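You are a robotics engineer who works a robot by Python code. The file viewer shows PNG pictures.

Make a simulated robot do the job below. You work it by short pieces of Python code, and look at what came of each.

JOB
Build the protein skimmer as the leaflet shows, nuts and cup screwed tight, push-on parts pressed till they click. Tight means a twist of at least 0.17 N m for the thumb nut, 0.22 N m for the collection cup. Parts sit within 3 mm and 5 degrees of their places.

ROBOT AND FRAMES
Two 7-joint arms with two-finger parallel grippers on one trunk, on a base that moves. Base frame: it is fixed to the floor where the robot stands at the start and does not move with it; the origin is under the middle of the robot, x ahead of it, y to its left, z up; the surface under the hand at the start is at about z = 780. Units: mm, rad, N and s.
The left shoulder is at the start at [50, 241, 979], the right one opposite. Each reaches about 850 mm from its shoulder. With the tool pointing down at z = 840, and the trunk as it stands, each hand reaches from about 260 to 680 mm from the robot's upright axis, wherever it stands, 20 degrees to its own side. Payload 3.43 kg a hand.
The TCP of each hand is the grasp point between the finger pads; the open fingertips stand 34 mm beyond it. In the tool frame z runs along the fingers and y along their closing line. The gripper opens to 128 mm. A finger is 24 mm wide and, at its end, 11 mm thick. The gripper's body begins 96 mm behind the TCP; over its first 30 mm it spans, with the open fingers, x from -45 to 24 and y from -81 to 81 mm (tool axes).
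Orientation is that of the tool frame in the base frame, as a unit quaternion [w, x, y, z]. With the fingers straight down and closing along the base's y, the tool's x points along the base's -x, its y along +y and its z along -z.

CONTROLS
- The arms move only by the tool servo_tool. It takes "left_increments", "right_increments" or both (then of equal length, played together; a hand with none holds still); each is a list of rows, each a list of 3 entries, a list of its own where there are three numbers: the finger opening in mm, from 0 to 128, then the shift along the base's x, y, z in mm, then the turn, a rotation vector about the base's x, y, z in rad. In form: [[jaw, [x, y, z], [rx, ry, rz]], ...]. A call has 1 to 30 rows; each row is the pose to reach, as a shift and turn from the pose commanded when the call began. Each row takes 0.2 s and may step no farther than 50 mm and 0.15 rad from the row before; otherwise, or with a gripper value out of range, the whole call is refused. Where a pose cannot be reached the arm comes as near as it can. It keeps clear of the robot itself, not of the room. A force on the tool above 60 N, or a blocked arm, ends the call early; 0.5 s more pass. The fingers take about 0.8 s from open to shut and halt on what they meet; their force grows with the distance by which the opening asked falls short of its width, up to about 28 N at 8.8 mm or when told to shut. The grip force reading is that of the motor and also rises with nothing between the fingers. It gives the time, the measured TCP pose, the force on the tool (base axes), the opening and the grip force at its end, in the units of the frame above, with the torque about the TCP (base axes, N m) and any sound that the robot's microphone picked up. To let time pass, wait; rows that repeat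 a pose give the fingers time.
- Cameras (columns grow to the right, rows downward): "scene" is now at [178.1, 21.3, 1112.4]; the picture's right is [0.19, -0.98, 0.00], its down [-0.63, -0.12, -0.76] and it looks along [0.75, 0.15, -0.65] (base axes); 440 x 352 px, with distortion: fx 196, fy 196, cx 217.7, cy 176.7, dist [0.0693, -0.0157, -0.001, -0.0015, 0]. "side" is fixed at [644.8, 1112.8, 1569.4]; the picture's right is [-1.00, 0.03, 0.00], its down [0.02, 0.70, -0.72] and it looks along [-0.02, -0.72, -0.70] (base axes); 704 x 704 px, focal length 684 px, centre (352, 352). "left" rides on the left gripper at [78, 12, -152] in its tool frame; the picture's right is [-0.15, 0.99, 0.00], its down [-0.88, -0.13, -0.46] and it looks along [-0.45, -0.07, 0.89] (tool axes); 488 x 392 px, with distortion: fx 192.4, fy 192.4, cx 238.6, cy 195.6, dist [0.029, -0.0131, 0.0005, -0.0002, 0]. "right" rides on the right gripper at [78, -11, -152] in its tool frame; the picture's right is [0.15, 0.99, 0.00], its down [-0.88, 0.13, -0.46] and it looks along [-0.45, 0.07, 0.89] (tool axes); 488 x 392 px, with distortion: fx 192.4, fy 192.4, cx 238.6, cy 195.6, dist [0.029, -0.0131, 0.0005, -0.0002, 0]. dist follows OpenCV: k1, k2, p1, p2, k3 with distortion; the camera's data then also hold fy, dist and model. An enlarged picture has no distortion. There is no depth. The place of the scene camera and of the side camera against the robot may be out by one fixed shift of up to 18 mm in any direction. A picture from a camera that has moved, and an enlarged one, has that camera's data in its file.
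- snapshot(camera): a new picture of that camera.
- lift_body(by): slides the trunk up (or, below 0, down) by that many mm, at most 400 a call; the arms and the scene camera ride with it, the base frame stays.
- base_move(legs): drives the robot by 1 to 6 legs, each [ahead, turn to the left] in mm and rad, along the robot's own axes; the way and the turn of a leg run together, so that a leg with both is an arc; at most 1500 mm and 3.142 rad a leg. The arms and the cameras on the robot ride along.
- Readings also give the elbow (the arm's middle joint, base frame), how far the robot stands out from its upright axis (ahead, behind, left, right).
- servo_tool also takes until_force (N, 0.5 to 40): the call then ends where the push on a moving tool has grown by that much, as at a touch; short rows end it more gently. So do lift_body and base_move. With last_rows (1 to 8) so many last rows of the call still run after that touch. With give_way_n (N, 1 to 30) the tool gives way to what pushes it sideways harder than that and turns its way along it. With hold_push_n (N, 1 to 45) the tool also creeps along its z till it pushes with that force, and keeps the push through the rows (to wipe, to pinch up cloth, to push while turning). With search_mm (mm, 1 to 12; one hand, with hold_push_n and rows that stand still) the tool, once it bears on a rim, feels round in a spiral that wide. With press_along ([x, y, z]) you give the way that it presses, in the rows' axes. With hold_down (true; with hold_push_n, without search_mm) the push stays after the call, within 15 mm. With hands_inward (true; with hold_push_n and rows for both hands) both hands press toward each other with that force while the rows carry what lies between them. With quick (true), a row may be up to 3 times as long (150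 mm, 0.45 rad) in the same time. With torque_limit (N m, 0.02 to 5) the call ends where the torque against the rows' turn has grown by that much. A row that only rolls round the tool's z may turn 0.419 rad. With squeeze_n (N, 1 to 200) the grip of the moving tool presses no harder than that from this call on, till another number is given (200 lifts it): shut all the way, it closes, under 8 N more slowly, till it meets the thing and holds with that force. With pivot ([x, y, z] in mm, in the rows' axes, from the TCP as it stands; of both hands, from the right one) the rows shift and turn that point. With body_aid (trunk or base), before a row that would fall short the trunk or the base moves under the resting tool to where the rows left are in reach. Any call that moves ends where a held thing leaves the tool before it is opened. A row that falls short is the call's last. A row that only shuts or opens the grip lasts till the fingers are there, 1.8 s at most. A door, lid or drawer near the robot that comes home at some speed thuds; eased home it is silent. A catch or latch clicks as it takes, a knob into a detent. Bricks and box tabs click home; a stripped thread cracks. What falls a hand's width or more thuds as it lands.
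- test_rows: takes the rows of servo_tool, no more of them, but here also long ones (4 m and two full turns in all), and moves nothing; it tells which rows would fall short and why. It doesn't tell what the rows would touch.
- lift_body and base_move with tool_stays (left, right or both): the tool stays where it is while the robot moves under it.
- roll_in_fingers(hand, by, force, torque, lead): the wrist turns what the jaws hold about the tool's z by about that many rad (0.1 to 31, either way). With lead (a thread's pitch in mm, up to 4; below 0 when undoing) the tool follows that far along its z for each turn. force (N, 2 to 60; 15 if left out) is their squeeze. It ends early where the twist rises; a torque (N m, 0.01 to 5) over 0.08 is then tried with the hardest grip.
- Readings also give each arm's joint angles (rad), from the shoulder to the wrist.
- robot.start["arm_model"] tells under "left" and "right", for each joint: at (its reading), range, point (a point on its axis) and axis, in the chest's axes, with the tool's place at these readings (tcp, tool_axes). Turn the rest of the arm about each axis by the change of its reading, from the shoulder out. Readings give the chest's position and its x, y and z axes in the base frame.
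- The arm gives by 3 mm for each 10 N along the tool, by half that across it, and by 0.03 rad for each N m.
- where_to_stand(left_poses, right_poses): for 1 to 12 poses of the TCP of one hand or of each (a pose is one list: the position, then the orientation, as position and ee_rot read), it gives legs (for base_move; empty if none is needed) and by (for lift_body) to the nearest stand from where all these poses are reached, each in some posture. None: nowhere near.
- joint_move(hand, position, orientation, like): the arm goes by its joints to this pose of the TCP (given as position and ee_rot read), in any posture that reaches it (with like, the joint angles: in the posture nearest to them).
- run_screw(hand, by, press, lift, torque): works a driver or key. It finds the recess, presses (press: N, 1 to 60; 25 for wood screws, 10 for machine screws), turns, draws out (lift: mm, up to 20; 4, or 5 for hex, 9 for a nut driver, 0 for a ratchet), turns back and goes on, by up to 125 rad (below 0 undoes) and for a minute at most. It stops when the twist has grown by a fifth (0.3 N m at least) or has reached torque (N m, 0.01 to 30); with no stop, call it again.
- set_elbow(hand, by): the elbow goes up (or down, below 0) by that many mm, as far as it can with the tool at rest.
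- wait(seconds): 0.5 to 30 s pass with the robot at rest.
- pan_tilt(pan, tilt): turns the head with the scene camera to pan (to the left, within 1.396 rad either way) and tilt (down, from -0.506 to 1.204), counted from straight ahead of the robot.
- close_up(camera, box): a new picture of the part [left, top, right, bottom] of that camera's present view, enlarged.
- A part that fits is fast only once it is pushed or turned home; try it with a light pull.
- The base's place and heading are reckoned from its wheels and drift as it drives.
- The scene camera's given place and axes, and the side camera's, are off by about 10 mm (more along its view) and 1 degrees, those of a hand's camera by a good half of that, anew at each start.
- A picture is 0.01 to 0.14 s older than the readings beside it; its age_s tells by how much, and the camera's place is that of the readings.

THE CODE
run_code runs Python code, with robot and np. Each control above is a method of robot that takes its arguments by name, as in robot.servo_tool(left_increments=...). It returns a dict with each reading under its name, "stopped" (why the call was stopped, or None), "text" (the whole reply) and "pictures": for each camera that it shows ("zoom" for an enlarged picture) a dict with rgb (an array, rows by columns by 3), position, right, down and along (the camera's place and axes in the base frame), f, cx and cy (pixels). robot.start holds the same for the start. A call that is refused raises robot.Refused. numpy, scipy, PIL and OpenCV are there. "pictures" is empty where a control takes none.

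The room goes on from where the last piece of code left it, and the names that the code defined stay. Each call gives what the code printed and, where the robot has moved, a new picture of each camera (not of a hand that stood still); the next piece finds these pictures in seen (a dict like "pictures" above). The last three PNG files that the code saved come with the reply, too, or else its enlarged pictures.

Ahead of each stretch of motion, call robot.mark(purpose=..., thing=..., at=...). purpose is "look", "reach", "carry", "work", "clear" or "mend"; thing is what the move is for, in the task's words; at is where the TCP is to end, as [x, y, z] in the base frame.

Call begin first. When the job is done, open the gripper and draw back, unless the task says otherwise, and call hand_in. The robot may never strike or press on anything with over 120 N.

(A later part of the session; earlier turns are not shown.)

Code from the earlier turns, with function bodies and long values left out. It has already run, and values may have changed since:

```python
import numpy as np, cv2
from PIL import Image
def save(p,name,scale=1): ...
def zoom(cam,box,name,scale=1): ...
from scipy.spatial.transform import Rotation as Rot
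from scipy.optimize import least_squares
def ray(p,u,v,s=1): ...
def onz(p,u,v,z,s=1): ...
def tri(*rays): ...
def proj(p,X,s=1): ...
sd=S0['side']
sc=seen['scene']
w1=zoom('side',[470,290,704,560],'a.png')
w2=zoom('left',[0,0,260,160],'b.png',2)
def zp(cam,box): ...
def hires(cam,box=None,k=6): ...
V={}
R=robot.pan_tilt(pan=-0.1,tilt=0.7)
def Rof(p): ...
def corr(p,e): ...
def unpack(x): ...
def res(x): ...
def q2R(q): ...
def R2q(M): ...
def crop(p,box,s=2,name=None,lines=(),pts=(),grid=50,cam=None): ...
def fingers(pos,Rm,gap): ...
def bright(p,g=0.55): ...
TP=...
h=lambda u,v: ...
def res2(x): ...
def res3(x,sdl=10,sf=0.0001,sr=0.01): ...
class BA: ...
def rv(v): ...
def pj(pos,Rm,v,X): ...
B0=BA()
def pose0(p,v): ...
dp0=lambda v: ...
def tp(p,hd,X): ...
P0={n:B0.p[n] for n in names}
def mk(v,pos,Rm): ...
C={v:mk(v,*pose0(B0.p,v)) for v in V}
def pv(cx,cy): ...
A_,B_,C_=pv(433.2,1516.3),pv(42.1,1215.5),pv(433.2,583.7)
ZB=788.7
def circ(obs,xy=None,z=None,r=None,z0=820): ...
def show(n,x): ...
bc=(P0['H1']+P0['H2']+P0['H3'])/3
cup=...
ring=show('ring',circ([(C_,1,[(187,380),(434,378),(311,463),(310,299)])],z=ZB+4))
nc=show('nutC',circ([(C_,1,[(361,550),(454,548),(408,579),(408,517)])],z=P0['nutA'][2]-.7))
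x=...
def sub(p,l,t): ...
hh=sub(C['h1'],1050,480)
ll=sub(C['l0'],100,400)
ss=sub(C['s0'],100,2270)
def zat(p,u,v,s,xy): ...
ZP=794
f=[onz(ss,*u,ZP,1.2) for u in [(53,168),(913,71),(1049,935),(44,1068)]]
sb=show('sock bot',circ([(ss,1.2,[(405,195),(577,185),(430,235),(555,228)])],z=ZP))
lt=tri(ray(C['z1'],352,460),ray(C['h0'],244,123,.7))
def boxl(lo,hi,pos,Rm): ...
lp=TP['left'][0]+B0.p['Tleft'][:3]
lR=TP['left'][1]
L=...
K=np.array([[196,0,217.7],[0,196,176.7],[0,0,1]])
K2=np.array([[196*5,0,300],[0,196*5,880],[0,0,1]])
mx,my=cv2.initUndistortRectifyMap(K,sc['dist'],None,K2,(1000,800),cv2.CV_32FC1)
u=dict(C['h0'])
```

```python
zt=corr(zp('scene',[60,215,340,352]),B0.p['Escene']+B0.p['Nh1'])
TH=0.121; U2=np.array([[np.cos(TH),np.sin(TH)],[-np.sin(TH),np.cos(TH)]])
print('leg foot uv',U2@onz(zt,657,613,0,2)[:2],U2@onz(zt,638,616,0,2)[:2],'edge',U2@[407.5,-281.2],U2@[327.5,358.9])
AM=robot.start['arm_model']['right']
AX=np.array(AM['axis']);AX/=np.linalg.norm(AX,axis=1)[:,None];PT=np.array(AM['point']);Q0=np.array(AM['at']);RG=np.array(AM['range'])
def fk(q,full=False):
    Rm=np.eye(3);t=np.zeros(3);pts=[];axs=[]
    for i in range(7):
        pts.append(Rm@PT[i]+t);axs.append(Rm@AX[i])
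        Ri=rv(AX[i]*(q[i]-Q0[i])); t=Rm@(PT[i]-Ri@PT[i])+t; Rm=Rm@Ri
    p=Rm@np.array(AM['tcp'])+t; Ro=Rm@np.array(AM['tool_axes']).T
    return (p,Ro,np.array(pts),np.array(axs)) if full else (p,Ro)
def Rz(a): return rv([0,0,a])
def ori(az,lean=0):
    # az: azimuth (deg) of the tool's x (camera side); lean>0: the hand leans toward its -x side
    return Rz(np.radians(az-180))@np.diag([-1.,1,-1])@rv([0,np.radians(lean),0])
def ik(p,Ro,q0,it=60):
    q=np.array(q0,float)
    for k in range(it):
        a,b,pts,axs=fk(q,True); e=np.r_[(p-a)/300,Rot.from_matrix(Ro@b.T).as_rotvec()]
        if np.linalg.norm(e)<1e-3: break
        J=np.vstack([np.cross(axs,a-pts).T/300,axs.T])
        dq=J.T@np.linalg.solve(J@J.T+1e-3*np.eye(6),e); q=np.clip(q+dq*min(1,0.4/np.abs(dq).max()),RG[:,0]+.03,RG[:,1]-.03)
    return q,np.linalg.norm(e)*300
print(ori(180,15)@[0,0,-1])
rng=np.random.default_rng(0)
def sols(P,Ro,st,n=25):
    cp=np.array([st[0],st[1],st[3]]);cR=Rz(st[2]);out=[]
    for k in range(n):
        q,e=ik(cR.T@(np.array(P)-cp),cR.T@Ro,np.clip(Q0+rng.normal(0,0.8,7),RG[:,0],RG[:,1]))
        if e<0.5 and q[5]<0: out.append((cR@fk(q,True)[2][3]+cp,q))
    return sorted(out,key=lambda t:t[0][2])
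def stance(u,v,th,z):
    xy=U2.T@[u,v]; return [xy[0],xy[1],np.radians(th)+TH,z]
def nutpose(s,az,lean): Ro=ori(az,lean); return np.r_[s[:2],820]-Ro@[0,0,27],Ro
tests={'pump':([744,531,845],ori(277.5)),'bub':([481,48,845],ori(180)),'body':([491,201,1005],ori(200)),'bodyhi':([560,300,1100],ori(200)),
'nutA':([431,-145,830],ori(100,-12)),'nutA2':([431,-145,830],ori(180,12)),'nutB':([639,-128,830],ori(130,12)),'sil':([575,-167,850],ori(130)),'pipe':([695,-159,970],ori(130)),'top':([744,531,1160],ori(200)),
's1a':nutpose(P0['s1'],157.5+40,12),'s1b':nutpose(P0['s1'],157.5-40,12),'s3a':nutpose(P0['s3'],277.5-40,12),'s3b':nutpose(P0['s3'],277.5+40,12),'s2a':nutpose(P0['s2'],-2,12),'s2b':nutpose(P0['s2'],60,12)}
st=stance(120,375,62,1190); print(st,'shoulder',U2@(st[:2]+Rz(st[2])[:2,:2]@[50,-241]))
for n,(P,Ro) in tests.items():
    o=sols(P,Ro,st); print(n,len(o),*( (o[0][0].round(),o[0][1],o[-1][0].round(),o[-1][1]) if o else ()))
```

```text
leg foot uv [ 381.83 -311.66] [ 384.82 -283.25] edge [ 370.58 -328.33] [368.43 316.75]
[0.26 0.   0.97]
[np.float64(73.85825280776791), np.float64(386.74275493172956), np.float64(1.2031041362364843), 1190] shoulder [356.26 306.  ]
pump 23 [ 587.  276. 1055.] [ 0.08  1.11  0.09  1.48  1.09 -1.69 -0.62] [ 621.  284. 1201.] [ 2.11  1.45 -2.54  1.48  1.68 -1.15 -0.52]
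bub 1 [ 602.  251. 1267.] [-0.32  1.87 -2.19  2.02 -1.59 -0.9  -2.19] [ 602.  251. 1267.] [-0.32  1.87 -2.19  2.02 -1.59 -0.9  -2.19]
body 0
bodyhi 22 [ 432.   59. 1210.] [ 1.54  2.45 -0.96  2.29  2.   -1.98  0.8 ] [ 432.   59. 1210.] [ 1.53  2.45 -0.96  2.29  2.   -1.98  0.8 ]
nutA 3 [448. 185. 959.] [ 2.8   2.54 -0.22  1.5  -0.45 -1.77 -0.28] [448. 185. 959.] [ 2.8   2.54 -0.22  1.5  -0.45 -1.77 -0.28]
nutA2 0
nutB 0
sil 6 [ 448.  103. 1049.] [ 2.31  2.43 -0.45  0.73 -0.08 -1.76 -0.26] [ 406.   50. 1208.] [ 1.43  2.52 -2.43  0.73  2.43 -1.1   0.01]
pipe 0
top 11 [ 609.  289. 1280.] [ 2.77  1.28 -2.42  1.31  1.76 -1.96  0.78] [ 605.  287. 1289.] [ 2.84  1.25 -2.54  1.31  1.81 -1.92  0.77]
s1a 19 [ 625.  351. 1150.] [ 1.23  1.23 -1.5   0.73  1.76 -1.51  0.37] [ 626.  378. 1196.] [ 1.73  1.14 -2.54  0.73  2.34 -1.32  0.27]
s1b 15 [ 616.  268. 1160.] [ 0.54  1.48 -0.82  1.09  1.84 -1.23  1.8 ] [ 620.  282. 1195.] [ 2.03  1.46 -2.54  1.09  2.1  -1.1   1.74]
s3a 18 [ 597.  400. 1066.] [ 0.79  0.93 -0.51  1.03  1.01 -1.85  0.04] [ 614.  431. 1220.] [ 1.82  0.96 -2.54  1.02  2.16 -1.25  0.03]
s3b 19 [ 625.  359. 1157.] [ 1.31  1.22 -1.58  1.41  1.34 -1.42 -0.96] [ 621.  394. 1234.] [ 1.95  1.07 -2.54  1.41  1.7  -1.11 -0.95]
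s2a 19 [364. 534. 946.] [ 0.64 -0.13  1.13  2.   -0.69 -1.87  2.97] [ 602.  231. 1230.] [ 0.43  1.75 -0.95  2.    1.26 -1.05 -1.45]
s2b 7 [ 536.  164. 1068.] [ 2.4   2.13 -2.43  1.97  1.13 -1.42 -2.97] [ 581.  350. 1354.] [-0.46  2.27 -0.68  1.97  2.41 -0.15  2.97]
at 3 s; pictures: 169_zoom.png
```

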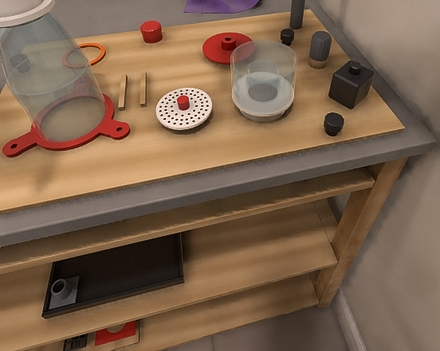

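```python
AM=robot.start['arm_model']['left']
AX=np.array(AM['axis']);AX/=np.linalg.norm(AX,axis=1)[:,None];PT=np.array(AM['point']);Q0=np.array(AM['at']);RG=np.array(AM['range'])
def sols(P,Ro,st,n=30):
    cp=np.array([st[0],st[1],st[3]]);cR=Rz(st[2]);out=[]
    for k in range(n):
        q,e=ik(cR.T@(np.array(P)-cp),cR.T@Ro,np.clip(np.array([0.5,1.4,1,1.3,-1.3,1.4,0])+rng.normal(0,0.8,7)*[1,1,1,.5,1,.3,2],RG[:,0],RG[:,1]))
        if e<0.5 and q[5]>0: out.append((cR@fk(q,True)[2][3]+cp,q))
    return sorted(out,key=lambda t:t[0][2])
tests={'pumpP':([492,-190,838],ori(128)),'pump':([744,531,845],ori(277.5)),'bub':([481,48,845],ori(200)),'body':([491,201,1005],ori(200)),'bodyhi':([560,300,1100],ori(240)),
'nutA':([431,-145,830],ori(200,-12)),'nutB':([639,-128,830],ori(30,-12)),'nutC':([615,317,830],ori(-60,-12)),'ring':([641,227,825],ori(-90)),'sil':([575,-167,850],ori(180)),'pipe':([695,-159,970],ori(180,-12)),'top':([744,531,1160],ori(-80)),
's1a':nutpose(P0['s1'],-22.5+40,-12),'s1b':nutpose(P0['s1'],-22.5-40,-12),'s3a':nutpose(P0['s3'],97.5-40,-12),'s3b':nutpose(P0['s3'],97.5+40,-12),'s2a':nutpose(P0['s2'],185,-12),'s2b':nutpose(P0['s2'],262,-12)}
st=stance(120,230,-60,1190); print(st,'shoulder',U2@(st[:2]+Rz(st[2])[:2,:2]@[50,241]))
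for n,(P,Ro) in tests.items():
    o=sols(P,Ro,st); print(n,len(o),*( (o[0][0].round(),o[0][1],o[-1][0].round(),o[-1][1]) if o else ()))
wc=corr(w1,B0.p['Eside'])
def ony(p,u,v,y): o,d=ray(p,u,v); return o+d*(y-o[1])/d[1]
for y in (200,215,230): print(y,'hip',ony(wc,705,250,y),'knee',ony(wc,318,402,y-20),'hub',ony(wc,510,592,y))
w2c=corr(w2,B0.p['Eleft']); print('wheel outer',onz(w2c,825,170,105,2),onz(w2c,805,0,200,2),'knee outer',onz(w2c,798,335,370,2))
```

```text
[np.float64(91.36047141373284), np.float64(242.80293297870293), np.float64(-0.9261975511965976), 1190] shoulder [353.71 307.2 ]
pumpP 8 [ 429.  102. 1039.] [ 1.   -0.15 -0.48  0.79 -2.81  1.75 -2.67] [ 488.  110. 1090.] [ 1.22  0.05 -1.23  0.79 -2.04  1.55 -2.43]
pump 18 [456. 542. 994.] [-0.38  0.78  1.1   1.47 -2.41  1.92 -1.36] [ 571.  467. 1318.] [-0.36  2.1  -1.1   1.47 -0.08  0.59 -1.78]
bub 14 [536. 324. 974.] [ 0.56  0.59 -0.69  2.01 -2.27  1.98 -0.97] [ 577.  328. 1026.] [ 0.77  0.74 -0.97  2.01 -2.09  1.79 -0.83]
body 19 [ 597.  455. 1120.] [ 0.71  1.24 -0.39  2.48 -1.45  1.98 -0.75] [ 568.  484. 1307.] [-0.2   1.96  0.31  2.48 -1.26  1.33 -0.89]
bodyhi 5 [ 499.  586. 1264.] [ 0.98  1.96 -0.52  2.29 -1.08  1.78 -0.67] [ 304.  248. 1484.] [ 2.94 -0.27  2.2   2.29  0.39  0.99 -2.32]
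nutA 10 [418. 130. 995.] [ 0.83 -0.11 -0.78  1.17 -2.83  1.94 -1.14] [ 495.  117. 1086.] [ 1.22  0.08 -1.46  1.17 -2.07  1.66 -0.79]
nutB 17 [ 497.  134. 1058.] [ 1.07  0.06 -0.08  0.58 -2.83  1.67  1.46] [ 478.   84. 1178.] [ 1.59 -0.13  2.54  0.58  0.9   1.2   1.14]
nutC 21 [386. 138. 973.] [ 0.75 -0.28  1.24  2.02  2.07  1.9  -1.67] [ 499.  112. 1271.] [ 1.88 -0.03  2.31  2.02  1.29  0.73 -1.79]
ring 22 [484. 461. 955.] [-0.03  0.7   0.22  1.97 -2.38  1.98 -0.54] [ 480.  101. 1281.] [ 1.92 -0.1   2.38  1.97  1.49  0.74 -2.33]
sil 13 [ 464.  111. 1056.] [ 1.06 -0.05 -0.38  0.7  -2.83  1.73 -1.93] [ 514.  127. 1102.] [ 1.26  0.15 -1.18  0.71 -2.03  1.55 -1.71]
pipe 8 [ 499.  100. 1158.] [ 1.41  0.03 -0.49  0.41 -2.83  1.67 -2.08] [ 517.  112. 1188.] [ 1.55  0.13 -1.39  0.4  -1.93  1.55 -1.95]
top 11 [ 477.  598. 1274.] [ 1.    2.05 -0.69  1.3  -1.41  1.98 -1.08] [ 479.  399. 1448.] [ 2.94  0.49  1.8   1.3   0.1   1.33 -1.87]
s1a 25 [ 571.  454. 1051.] [ 0.37  1.    0.81  0.71 -2.83  1.93  0.11] [ 617.  412. 1213.] [ 1.87  1.1   2.54  0.71  0.36  1.25 -0.12]
s1b 22 [ 542.  467. 1016.] [ 0.15  0.92  0.7   1.07 -2.79  1.94 -1.07] [ 615.  370. 1263.] [ 2.08  0.92  2.44  1.08  0.1   0.88 -1.31]
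s3a 19 [ 484.  551. 1028.] [-0.39  0.92  1.31  1.01 -2.39  1.95  0.75] [ 567.  514. 1260.] [2.94 1.27 1.77 1.01 0.12 1.05 0.35]
s3b 16 [454. 503. 960.] [-0.18  0.65  1.53  1.4  -2.7   1.96  1.99] [ 618.  395. 1233.] [1.9  1.   1.91 1.4  1.44 1.12 0.95]
s2a 18 [373. 497. 924.] [-0.33  0.4   1.17  2.01 -2.62  1.96 -2.97] [ 544.  463. 1364.] [2.92 0.89 1.93 2.01 0.16 0.03 2.64]
s2b 11 [ 424.  583. 1019.] [-0.68  0.78  0.92  1.89 -2.32  1.89 -1.17] [ 556.  458. 1351.] [ 2.87  0.94  2.17  1.89 -1.12  0.45 -0.96]
200 hip [-98.83 200.   574.13] knee [150.48 180.   368.52] hub [-87.76 200.    95.19]
215 hip [-86.73 215.   590.62] knee [158.29 195.   387.98] hub [-75.84 215.   119.6 ]
230 hip [-74.63 230.   607.11] knee [166.11 210.   407.44] hub [-63.92 230.   144.  ]
wheel outer [ 19.41 221.62 105.  ] [-89.16 231.63 200.  ] knee outer [200.4  186.99 370.  ]
at 3 s; pictures: none, as the robot has not moved
```

```python
LOG=[]
def rep(r,pr=True):
    global R
    R=r; LOG.append({k:v for k,v in r.items() if k!='pictures'})
    if pr:
        Rm=q2R(r['left_ee_rot'])
        print('t',r['t'],'pos',r['left_position'],'az %.1f'%np.degrees(np.arctan2(Rm[1,1],Rm[0,1])+np.pi/2),'zaxis',Rm[:,2].round(3).tolist(),'F',r['left_ft_force'],'T',r['left_wrist_torque'],'gap',r['left_finger_gap'],r['left_finger_force'])
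        print('   q',r['left_joint angles'],'elbow',r['left_elbow'],'chest',r['chest position'],'stopped:',r['stopped'])
        known=('t:','left_position','left_ee','left_ft','left_wrist','left_finger','left_joint','left_elbow','right_','trunk travel','robot x','stands out','chest ','head pan')
        for l in r['text'].split('\n'):
            if not l.startswith(known): print('   >>',l)
    return r
robot.mark(purpose='reach',thing='pump',at=[492,-190,838])
rep(robot.lift_body(by=210)); print(R['text'])
w1=zoom('side',[470,200,704,560],'a.png')
w2=zoom('left',[0,0,300,170],'b.png',2)
w3=zoom('right',[150,0,380,140],'c.png',2)
```

```text
t 6.4 pos [346.2, 273.1, 1209.9] az 180.0 zaxis [0.0, 0.0, -1.0] F [0.1, -0.4, 0.1] T [-0.01, 0.0, -0.03] gap 128.1 0.0
   q [-0.187, 2.354, 0.677, 1.876, -0.721, 1.641, -2.45] elbow [107.8, 451.9, 1409.9] chest [1.0, 0.6, 1190.4] stopped: None
t: 6.4
left_position: [346.2, 273.1, 1209.9]
left_ee_rot: [0.0, 0.0, 1.0, 0.0]
left_ft_force: [0.1, -0.4, 0.1]
left_wrist_torque: [-0.01, 0.0, -0.03]
left_finger_gap: 128.1
left_finger_force: 0.0
left_joint angles: [-0.187, 2.354, 0.677, 1.876, -0.721, 1.641, -2.45]
left_elbow: [107.8, 451.9, 1409.9]
right_position: [436.2, -52.7, 1325.7]
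right_ee_rot: [-0.001, 0.0, 1.0, -0.001]
right_ft_force: [-0.3, 0.0, -0.8]
right_wrist_torque: [0.0, -0.01, -0.01]
right_finger_gap: 127.9
right_finger_force: 0.0
right_joint angles: [2.524, 0.054, -2.002, 0.878, 2.515, -1.944, 0.792]
right_elbow: [236.9, -239.6, 1438.2]
trunk travel left (down, up): [-360.0, 41.0]
robot x, y, heading: [0.5, 4.6, -0.004]
stands out: [485.0, 280.0, 527.0, 314.0]
chest position: [1.0, 0.6, 1190.4]
chest axes: [[1.0, 0.0, -0.0001], [0.0, 1.0, 0.0], [0.0001, 0.0, 1.0]]
head pan, tilt: [-0.098, 0.7]
at 6 s; pictures: scene, right, left, side, a.png, b.png, c.png
```

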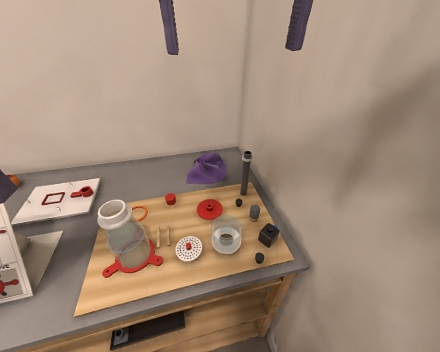

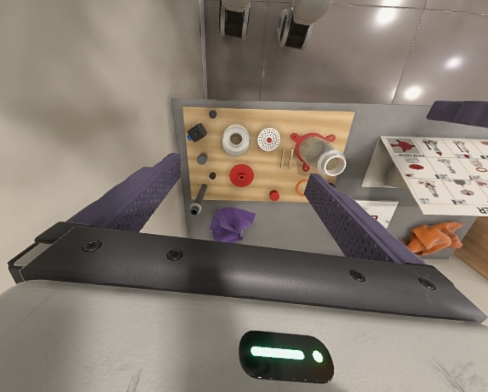

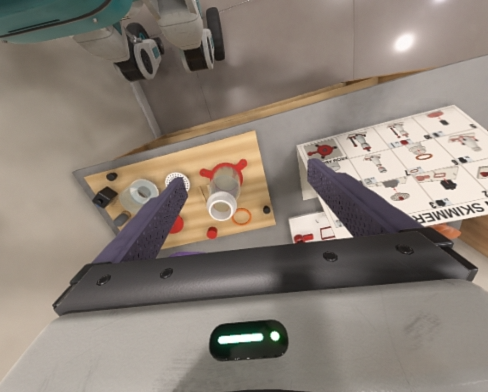

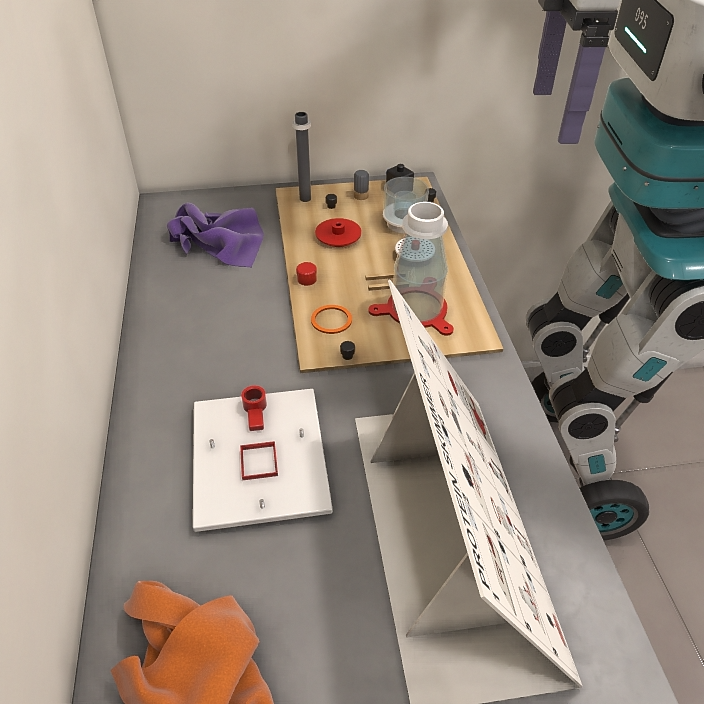

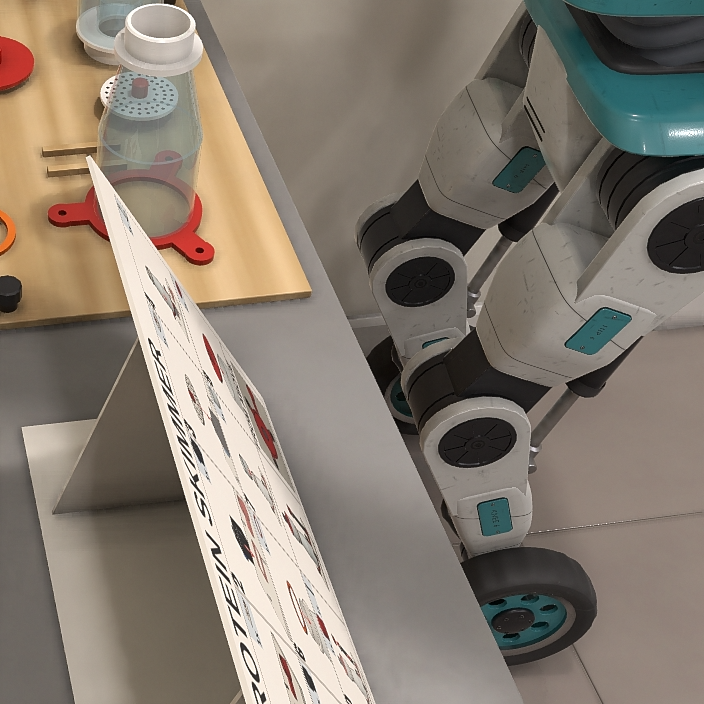

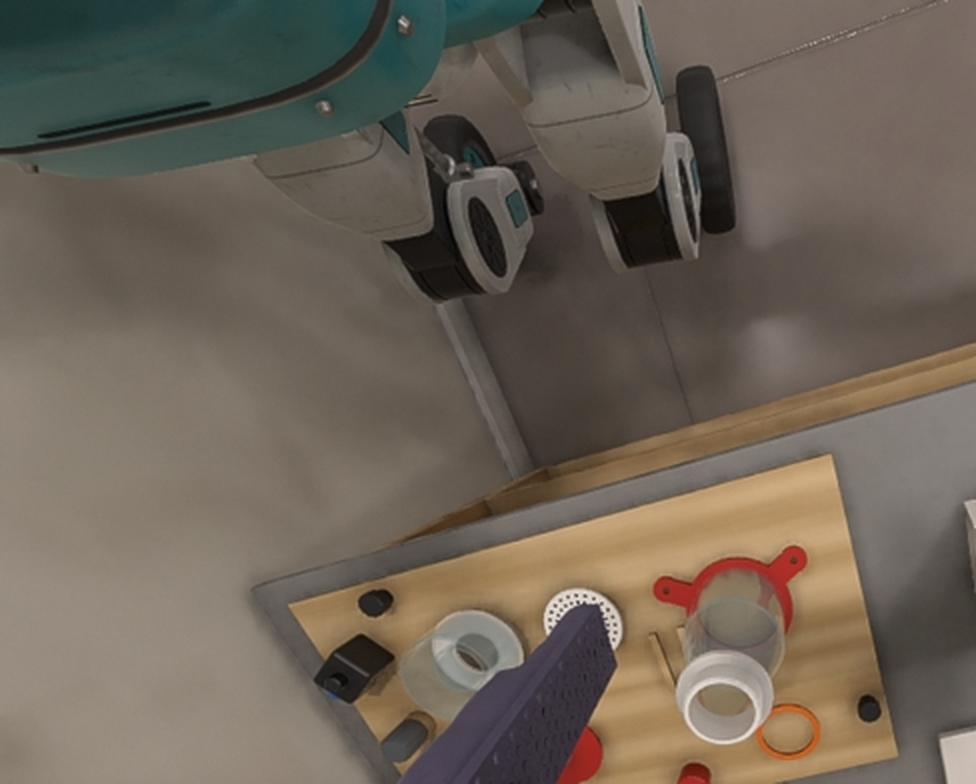

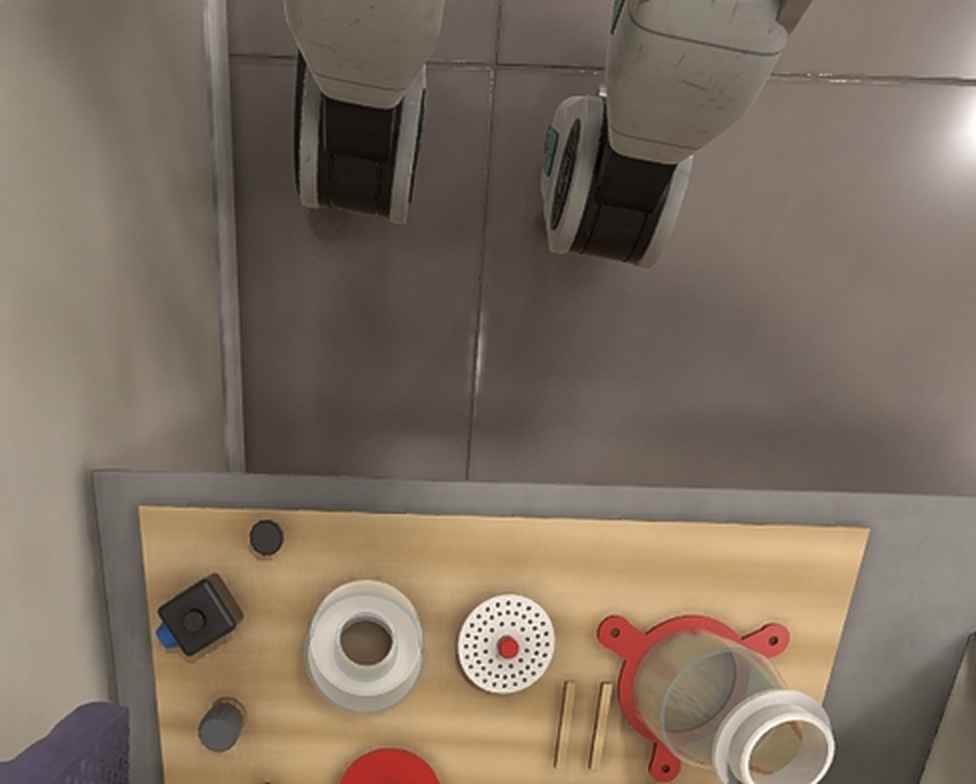

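```python
wc=corr(w1,B0.p['Eside']); w2c=corr(w2,B0.p['Eleft']); w3c=corr(w3,B0.p['Eright'])
print('knee disc',tri(ray(wc,477,442),ray(w2c,687,205,2)),'hub',ony(wc,513,622,210),'hip',ony(wc,695,232,195))
print('knee corner',tri(ray(w2c,698,256,2),ray(w3c,655,265,2)),tri(ray(w2c,440,302,2),ray(w3c,303,205,2)))
print('wheel',onz(w2c,735,228,105,2),onz(w2c,712,70,105,2),onz(w2c,730,140,205,2))
V['l1']=hires('left',[60,100,488,260]); V['r1']=hires('right',[165,95,400,235]); V['h2']=hires('scene',[0,140,310,325])
for k in ('l1','r1','h2'): V[k]['R']=Rof(V[k]); V[k]['state']=LOG[-1]
im=V['l1']['rgb']; print(im.shape)
Image.fromarray(im[:,1350:][::-1,::-1]).save('a.png')
save(V['r1'],'b.png');save(V['h2'],'c.png',0.7)
```

```text
knee disc (array([ 94.47, 179.59, 429.46]), [0.5, 0.5]) hub [-22.87 210.   108.88] hip [-26.62 195.   750.16]
knee corner (array([148.89, 182.72, 437.17]), [1.0, 1.0]) (array([ 144.27, -182.93,  389.34]), [0.7, 0.7])
wheel [ 77.06 219.59 105.  ] [-125.98  219.64  105.  ] [-14.31 235.46 205.  ]
(962, 2556, 3)
at 6 s; pictures: a.png, b.png, c.png
```

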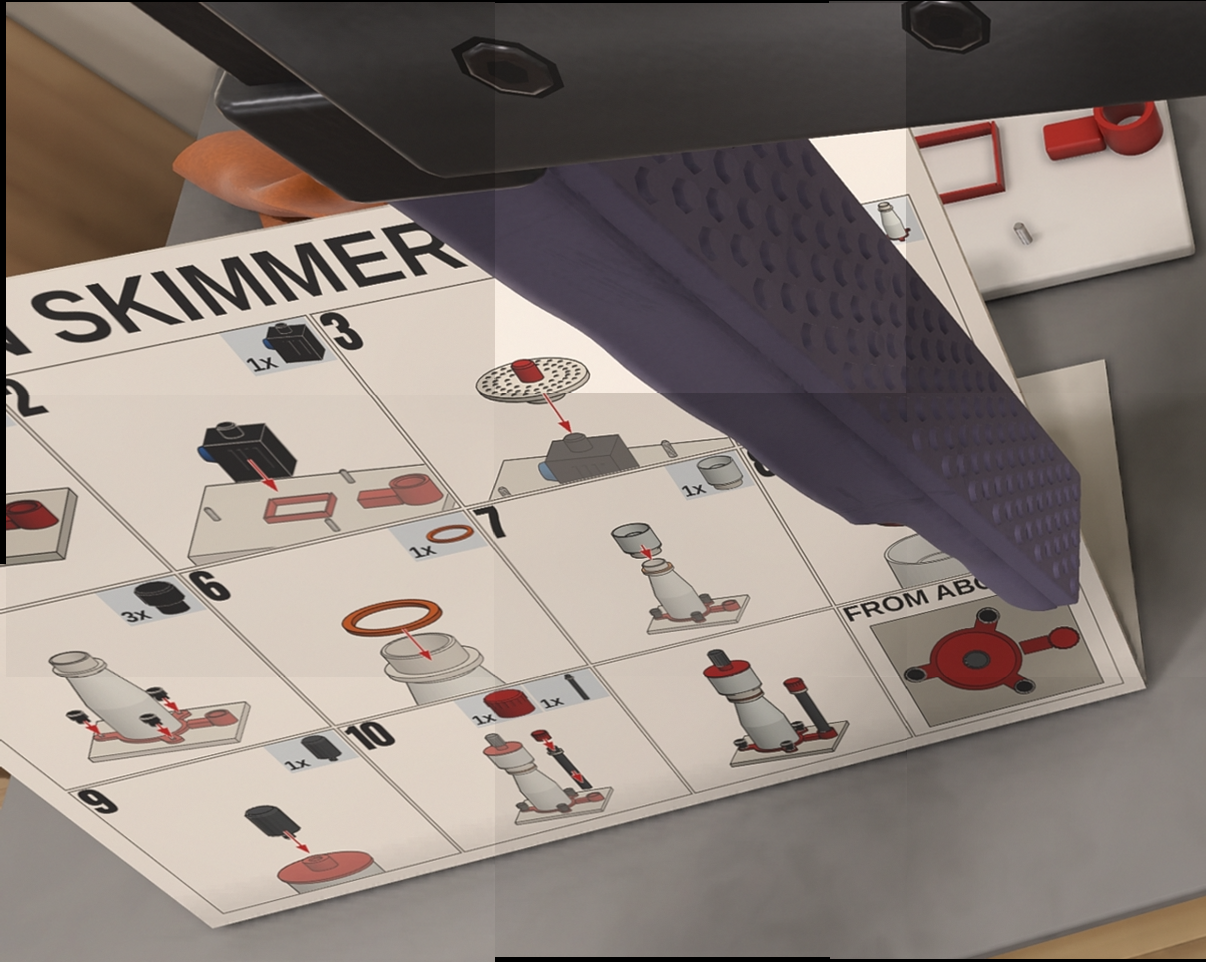

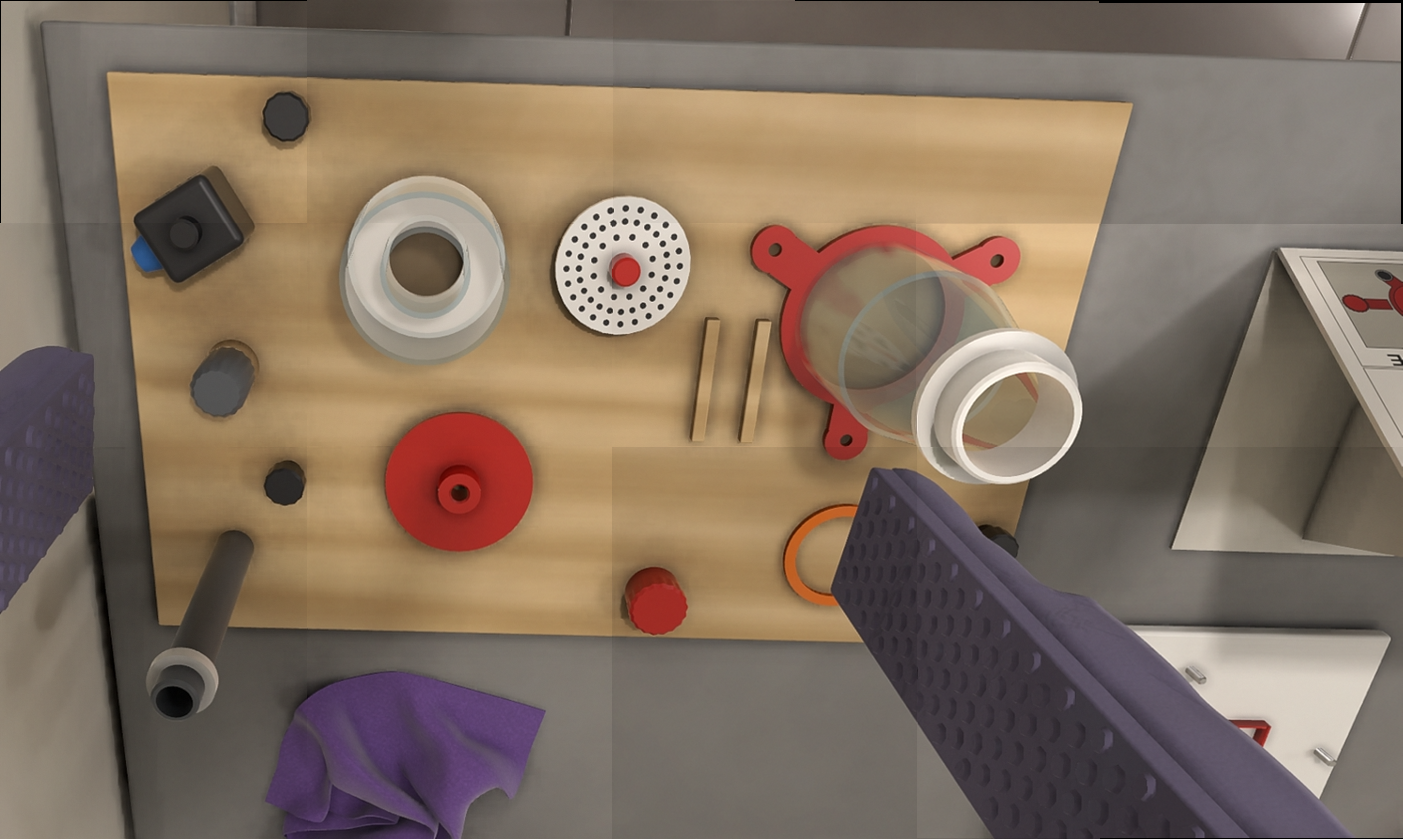

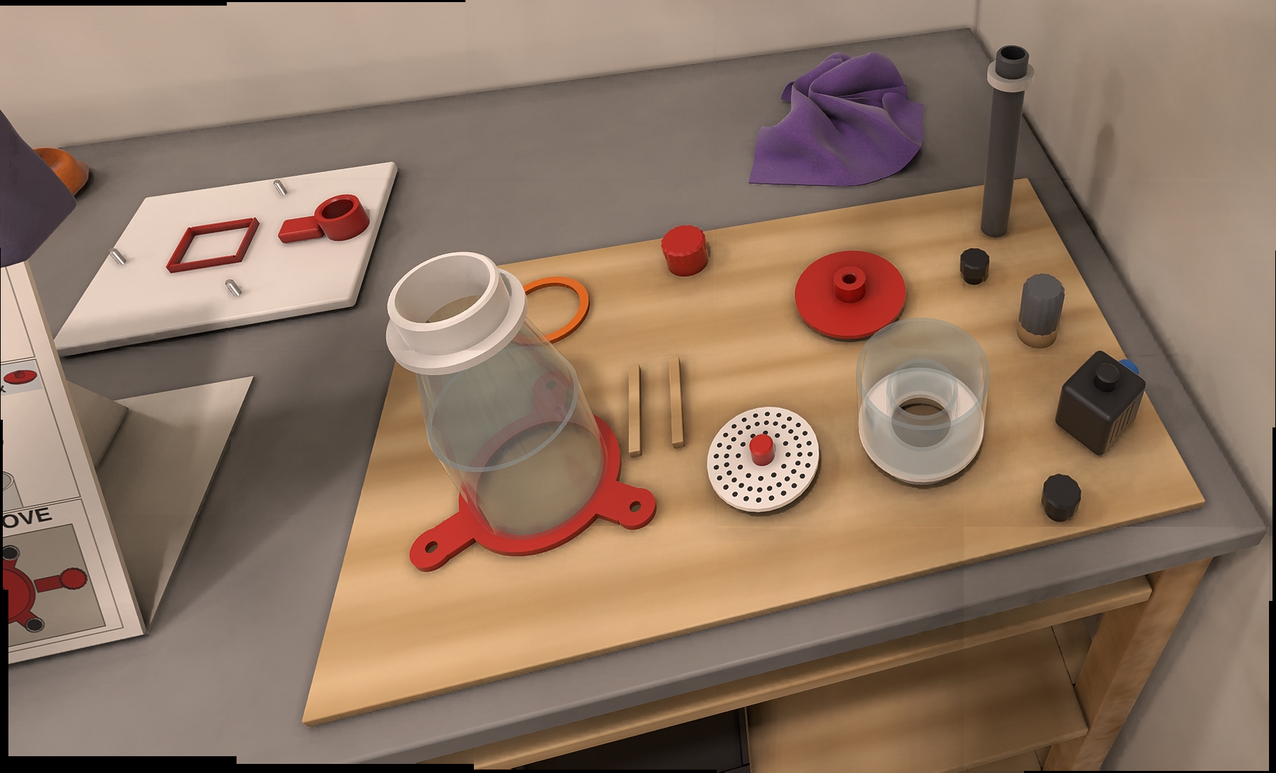

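```python
robot.mark(purpose='reach',thing='pump (stand beside the table)',at=[492,-190,838])
rep(robot.base_move(legs=[[88,1.478],[220,0]])); print(R['robot x, y, heading'],R['chest axes'],U2@R['chest position'][:2])
```

```text
t 15.9 pos [-152.5, 584.7, 1210.9] az 263.4 zaxis [0.0, 0.0, -1.0] F [0.3, 0.5, -0.5] T [0.02, 0.02, 0.01] gap 128.1 0.0
   q [-0.187, 2.356, 0.679, 1.873, -0.721, 1.641, -2.452] elbow [-360.7, 369.2, 1408.1] chest [79.0, 209.2, 1188.8] stopped: stopped in leg 2: the robot was blocked (the scanner: something stands in the base's way); the commanded pose is now the measured one
   >> stops so far: 1
   >> stopped in leg 2: the robot was blocked (the scanner: something stands in the base's way); the commanded pose is now the measured one
[78.5, 207.7, 1.456] [[0.1165, 0.9932, 0.0], [-0.9932, 0.1165, 0.0], [0.0, 0.0, 1.0]] [103.67 198.13]
at 16 s; pictures: scene, right, left, side
```

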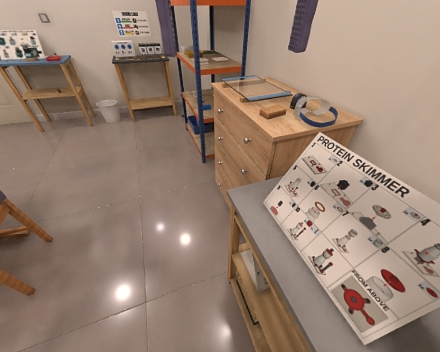

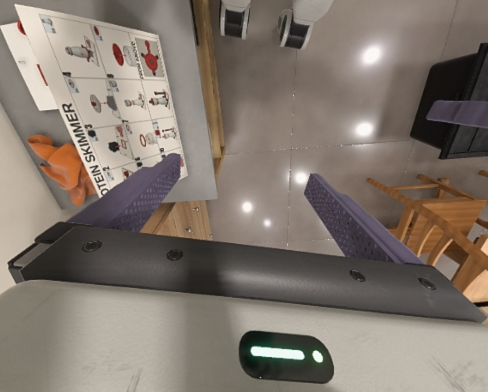

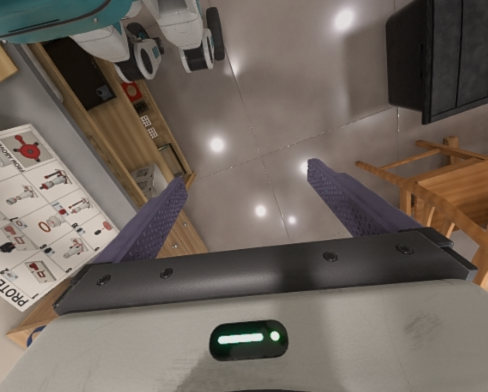

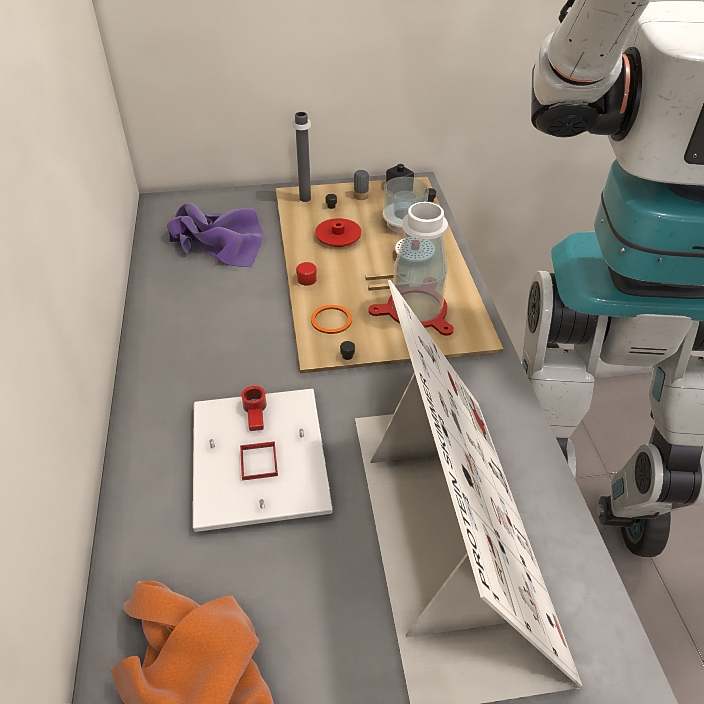

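```python
w3=zoom('right',[0,0,300,240],'a.png',2)
w2=zoom('left',[80,0,260,200],'b.png',2)
zz=zoom('scene',[320,160,440,310],'c.png',2)
```

```text
at 16 s; pictures: a.png, b.png, c.png
```

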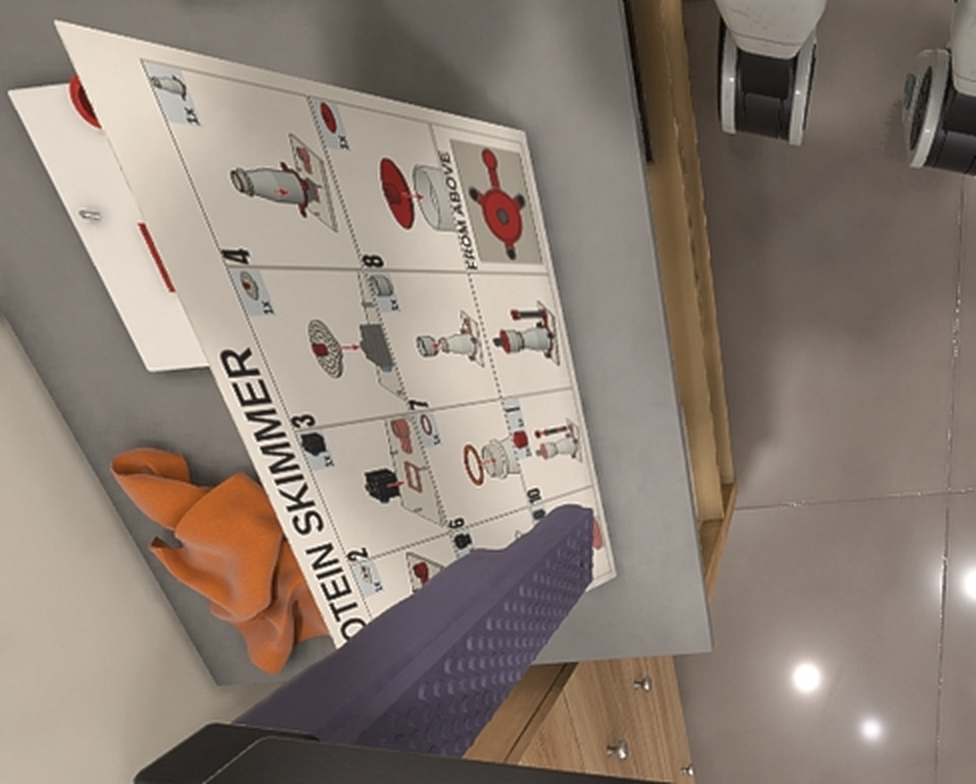

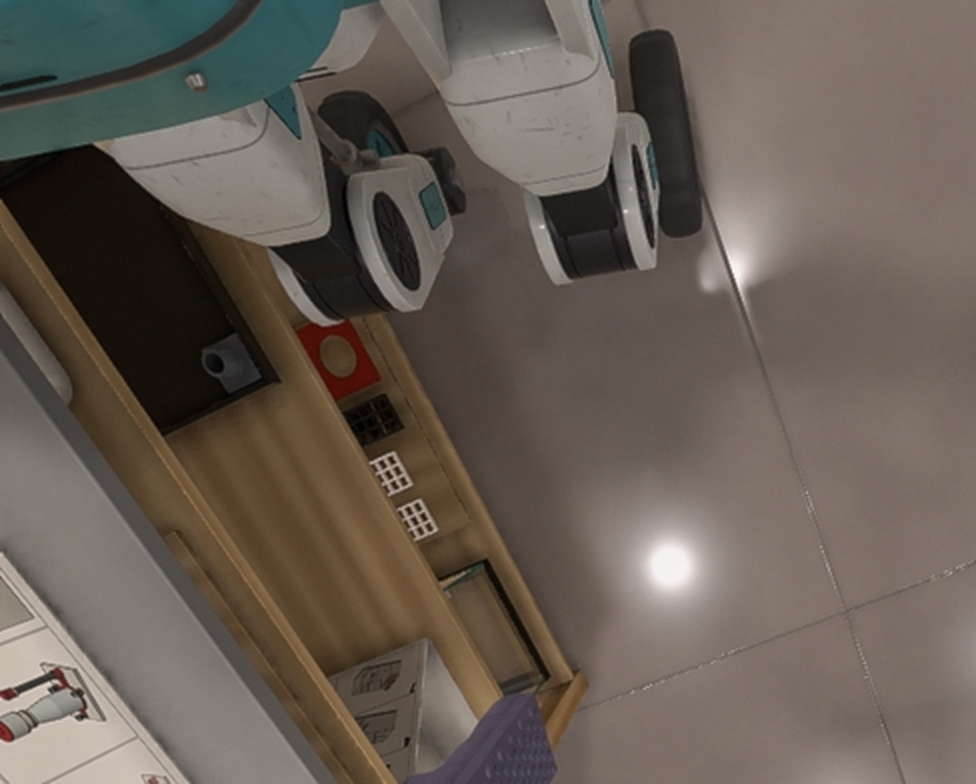

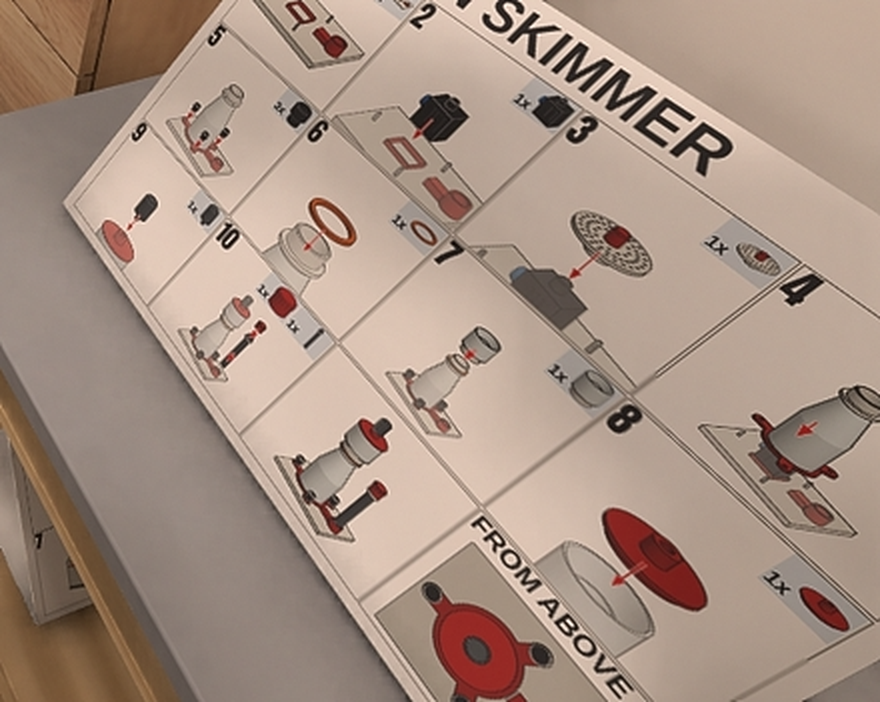

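```python
w3c=corr(w3,B0.p['Eright']);w2c=corr(w2,B0.p['Eleft'])
print('edge',U2@onz(w3c,622,0,780.7,2)[:2],U2@onz(w3c,711,651,780.7,2)[:2],'leg foot',U2@onz(w3c,738,485,0,2)[:2],U2@onz(w2c,587,675,0,2)[:2])
print('plate corner',onz(w3c,8,91,795,2),onz(w3c,148,371,795,2),'was (850.5,416) (822.5,631)')
print('leaf foot',onz(w3c,525,131,782,2),'was (422,425)')
print('knee',U2@onz(w3c,722,132,420,2)[:2])
s1=zoom('scene',[345,190,418,249],'a.png',2);s1=zoom('scene',[325,195,398,254],'b.png',2)
```

```text
edge [366.27 291.81] [377.08 900.14] leg foot [387.   870.51] [391.06 869.37]
plate corner [850.53 412.72 795.  ] [826.36 630.02 795.  ] was (850.5,416) (822.5,631)
leaf foot [420.83 422.35 782.  ] was (422,425)
knee [315.56 303.93]
at 16 s; pictures: a.png, b.png
```

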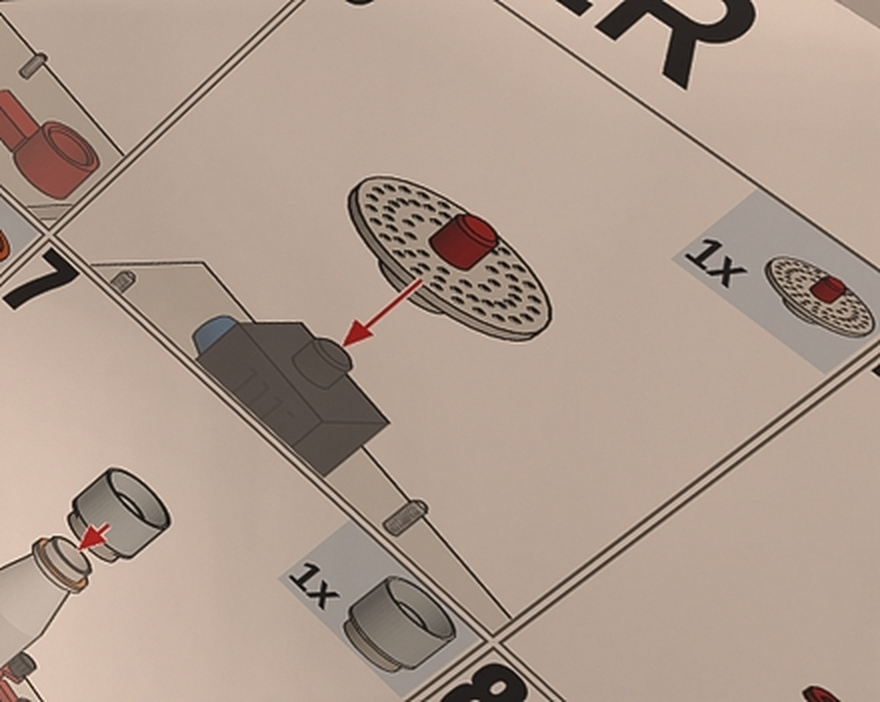

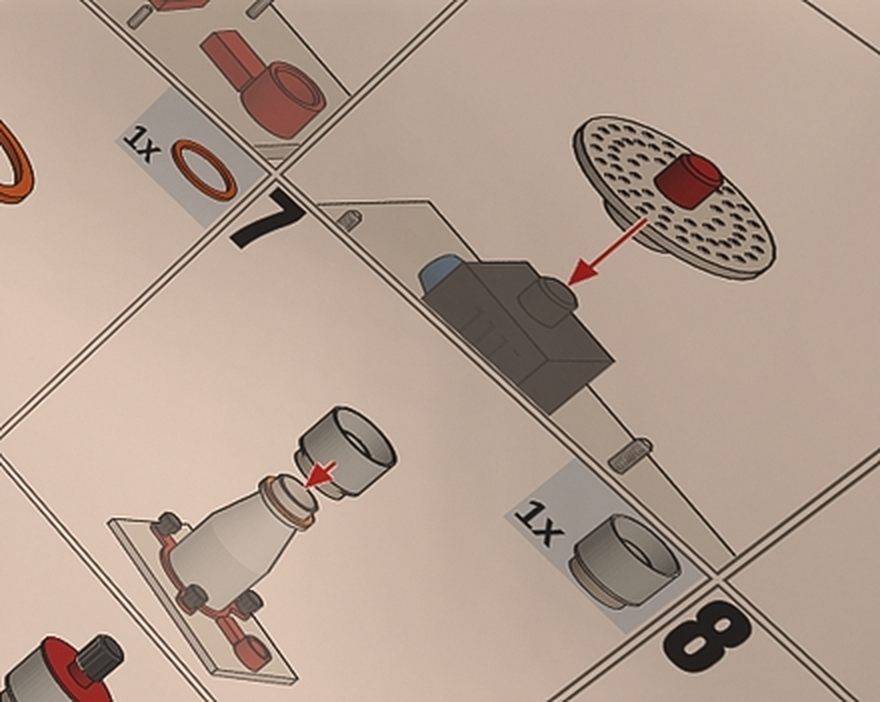

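```python
rep(robot.base_move(legs=[[0,0.33],[80,0],[0,-2.88]])); print(R['robot x, y, heading'],R['chest axes'],U2@R['chest position'][:2])
```

```text
t 24.6 pos [470.2, 124.1, 1210.4] az 120.2 zaxis [0.0, 0.0, -1.0] F [0.2, 1.0, -0.2] T [0.02, 0.04, 0.03] gap 128.1 0.0
   q [-0.188, 2.356, 0.679, 1.873, -0.721, 1.641, -2.45] elbow [506.6, 419.2, 1408.9] chest [61.7, 287.4, 1188.9] stopped: None
   >> stops so far: 1
[64.4, 288.2, -1.048] [[0.5018, -0.865, 0.0], [0.865, 0.5018, 0.0001], [-0.0001, -0.0001, 1.0]] [ 95.94 277.85]
at 25 s; pictures: scene, right, left, side
```

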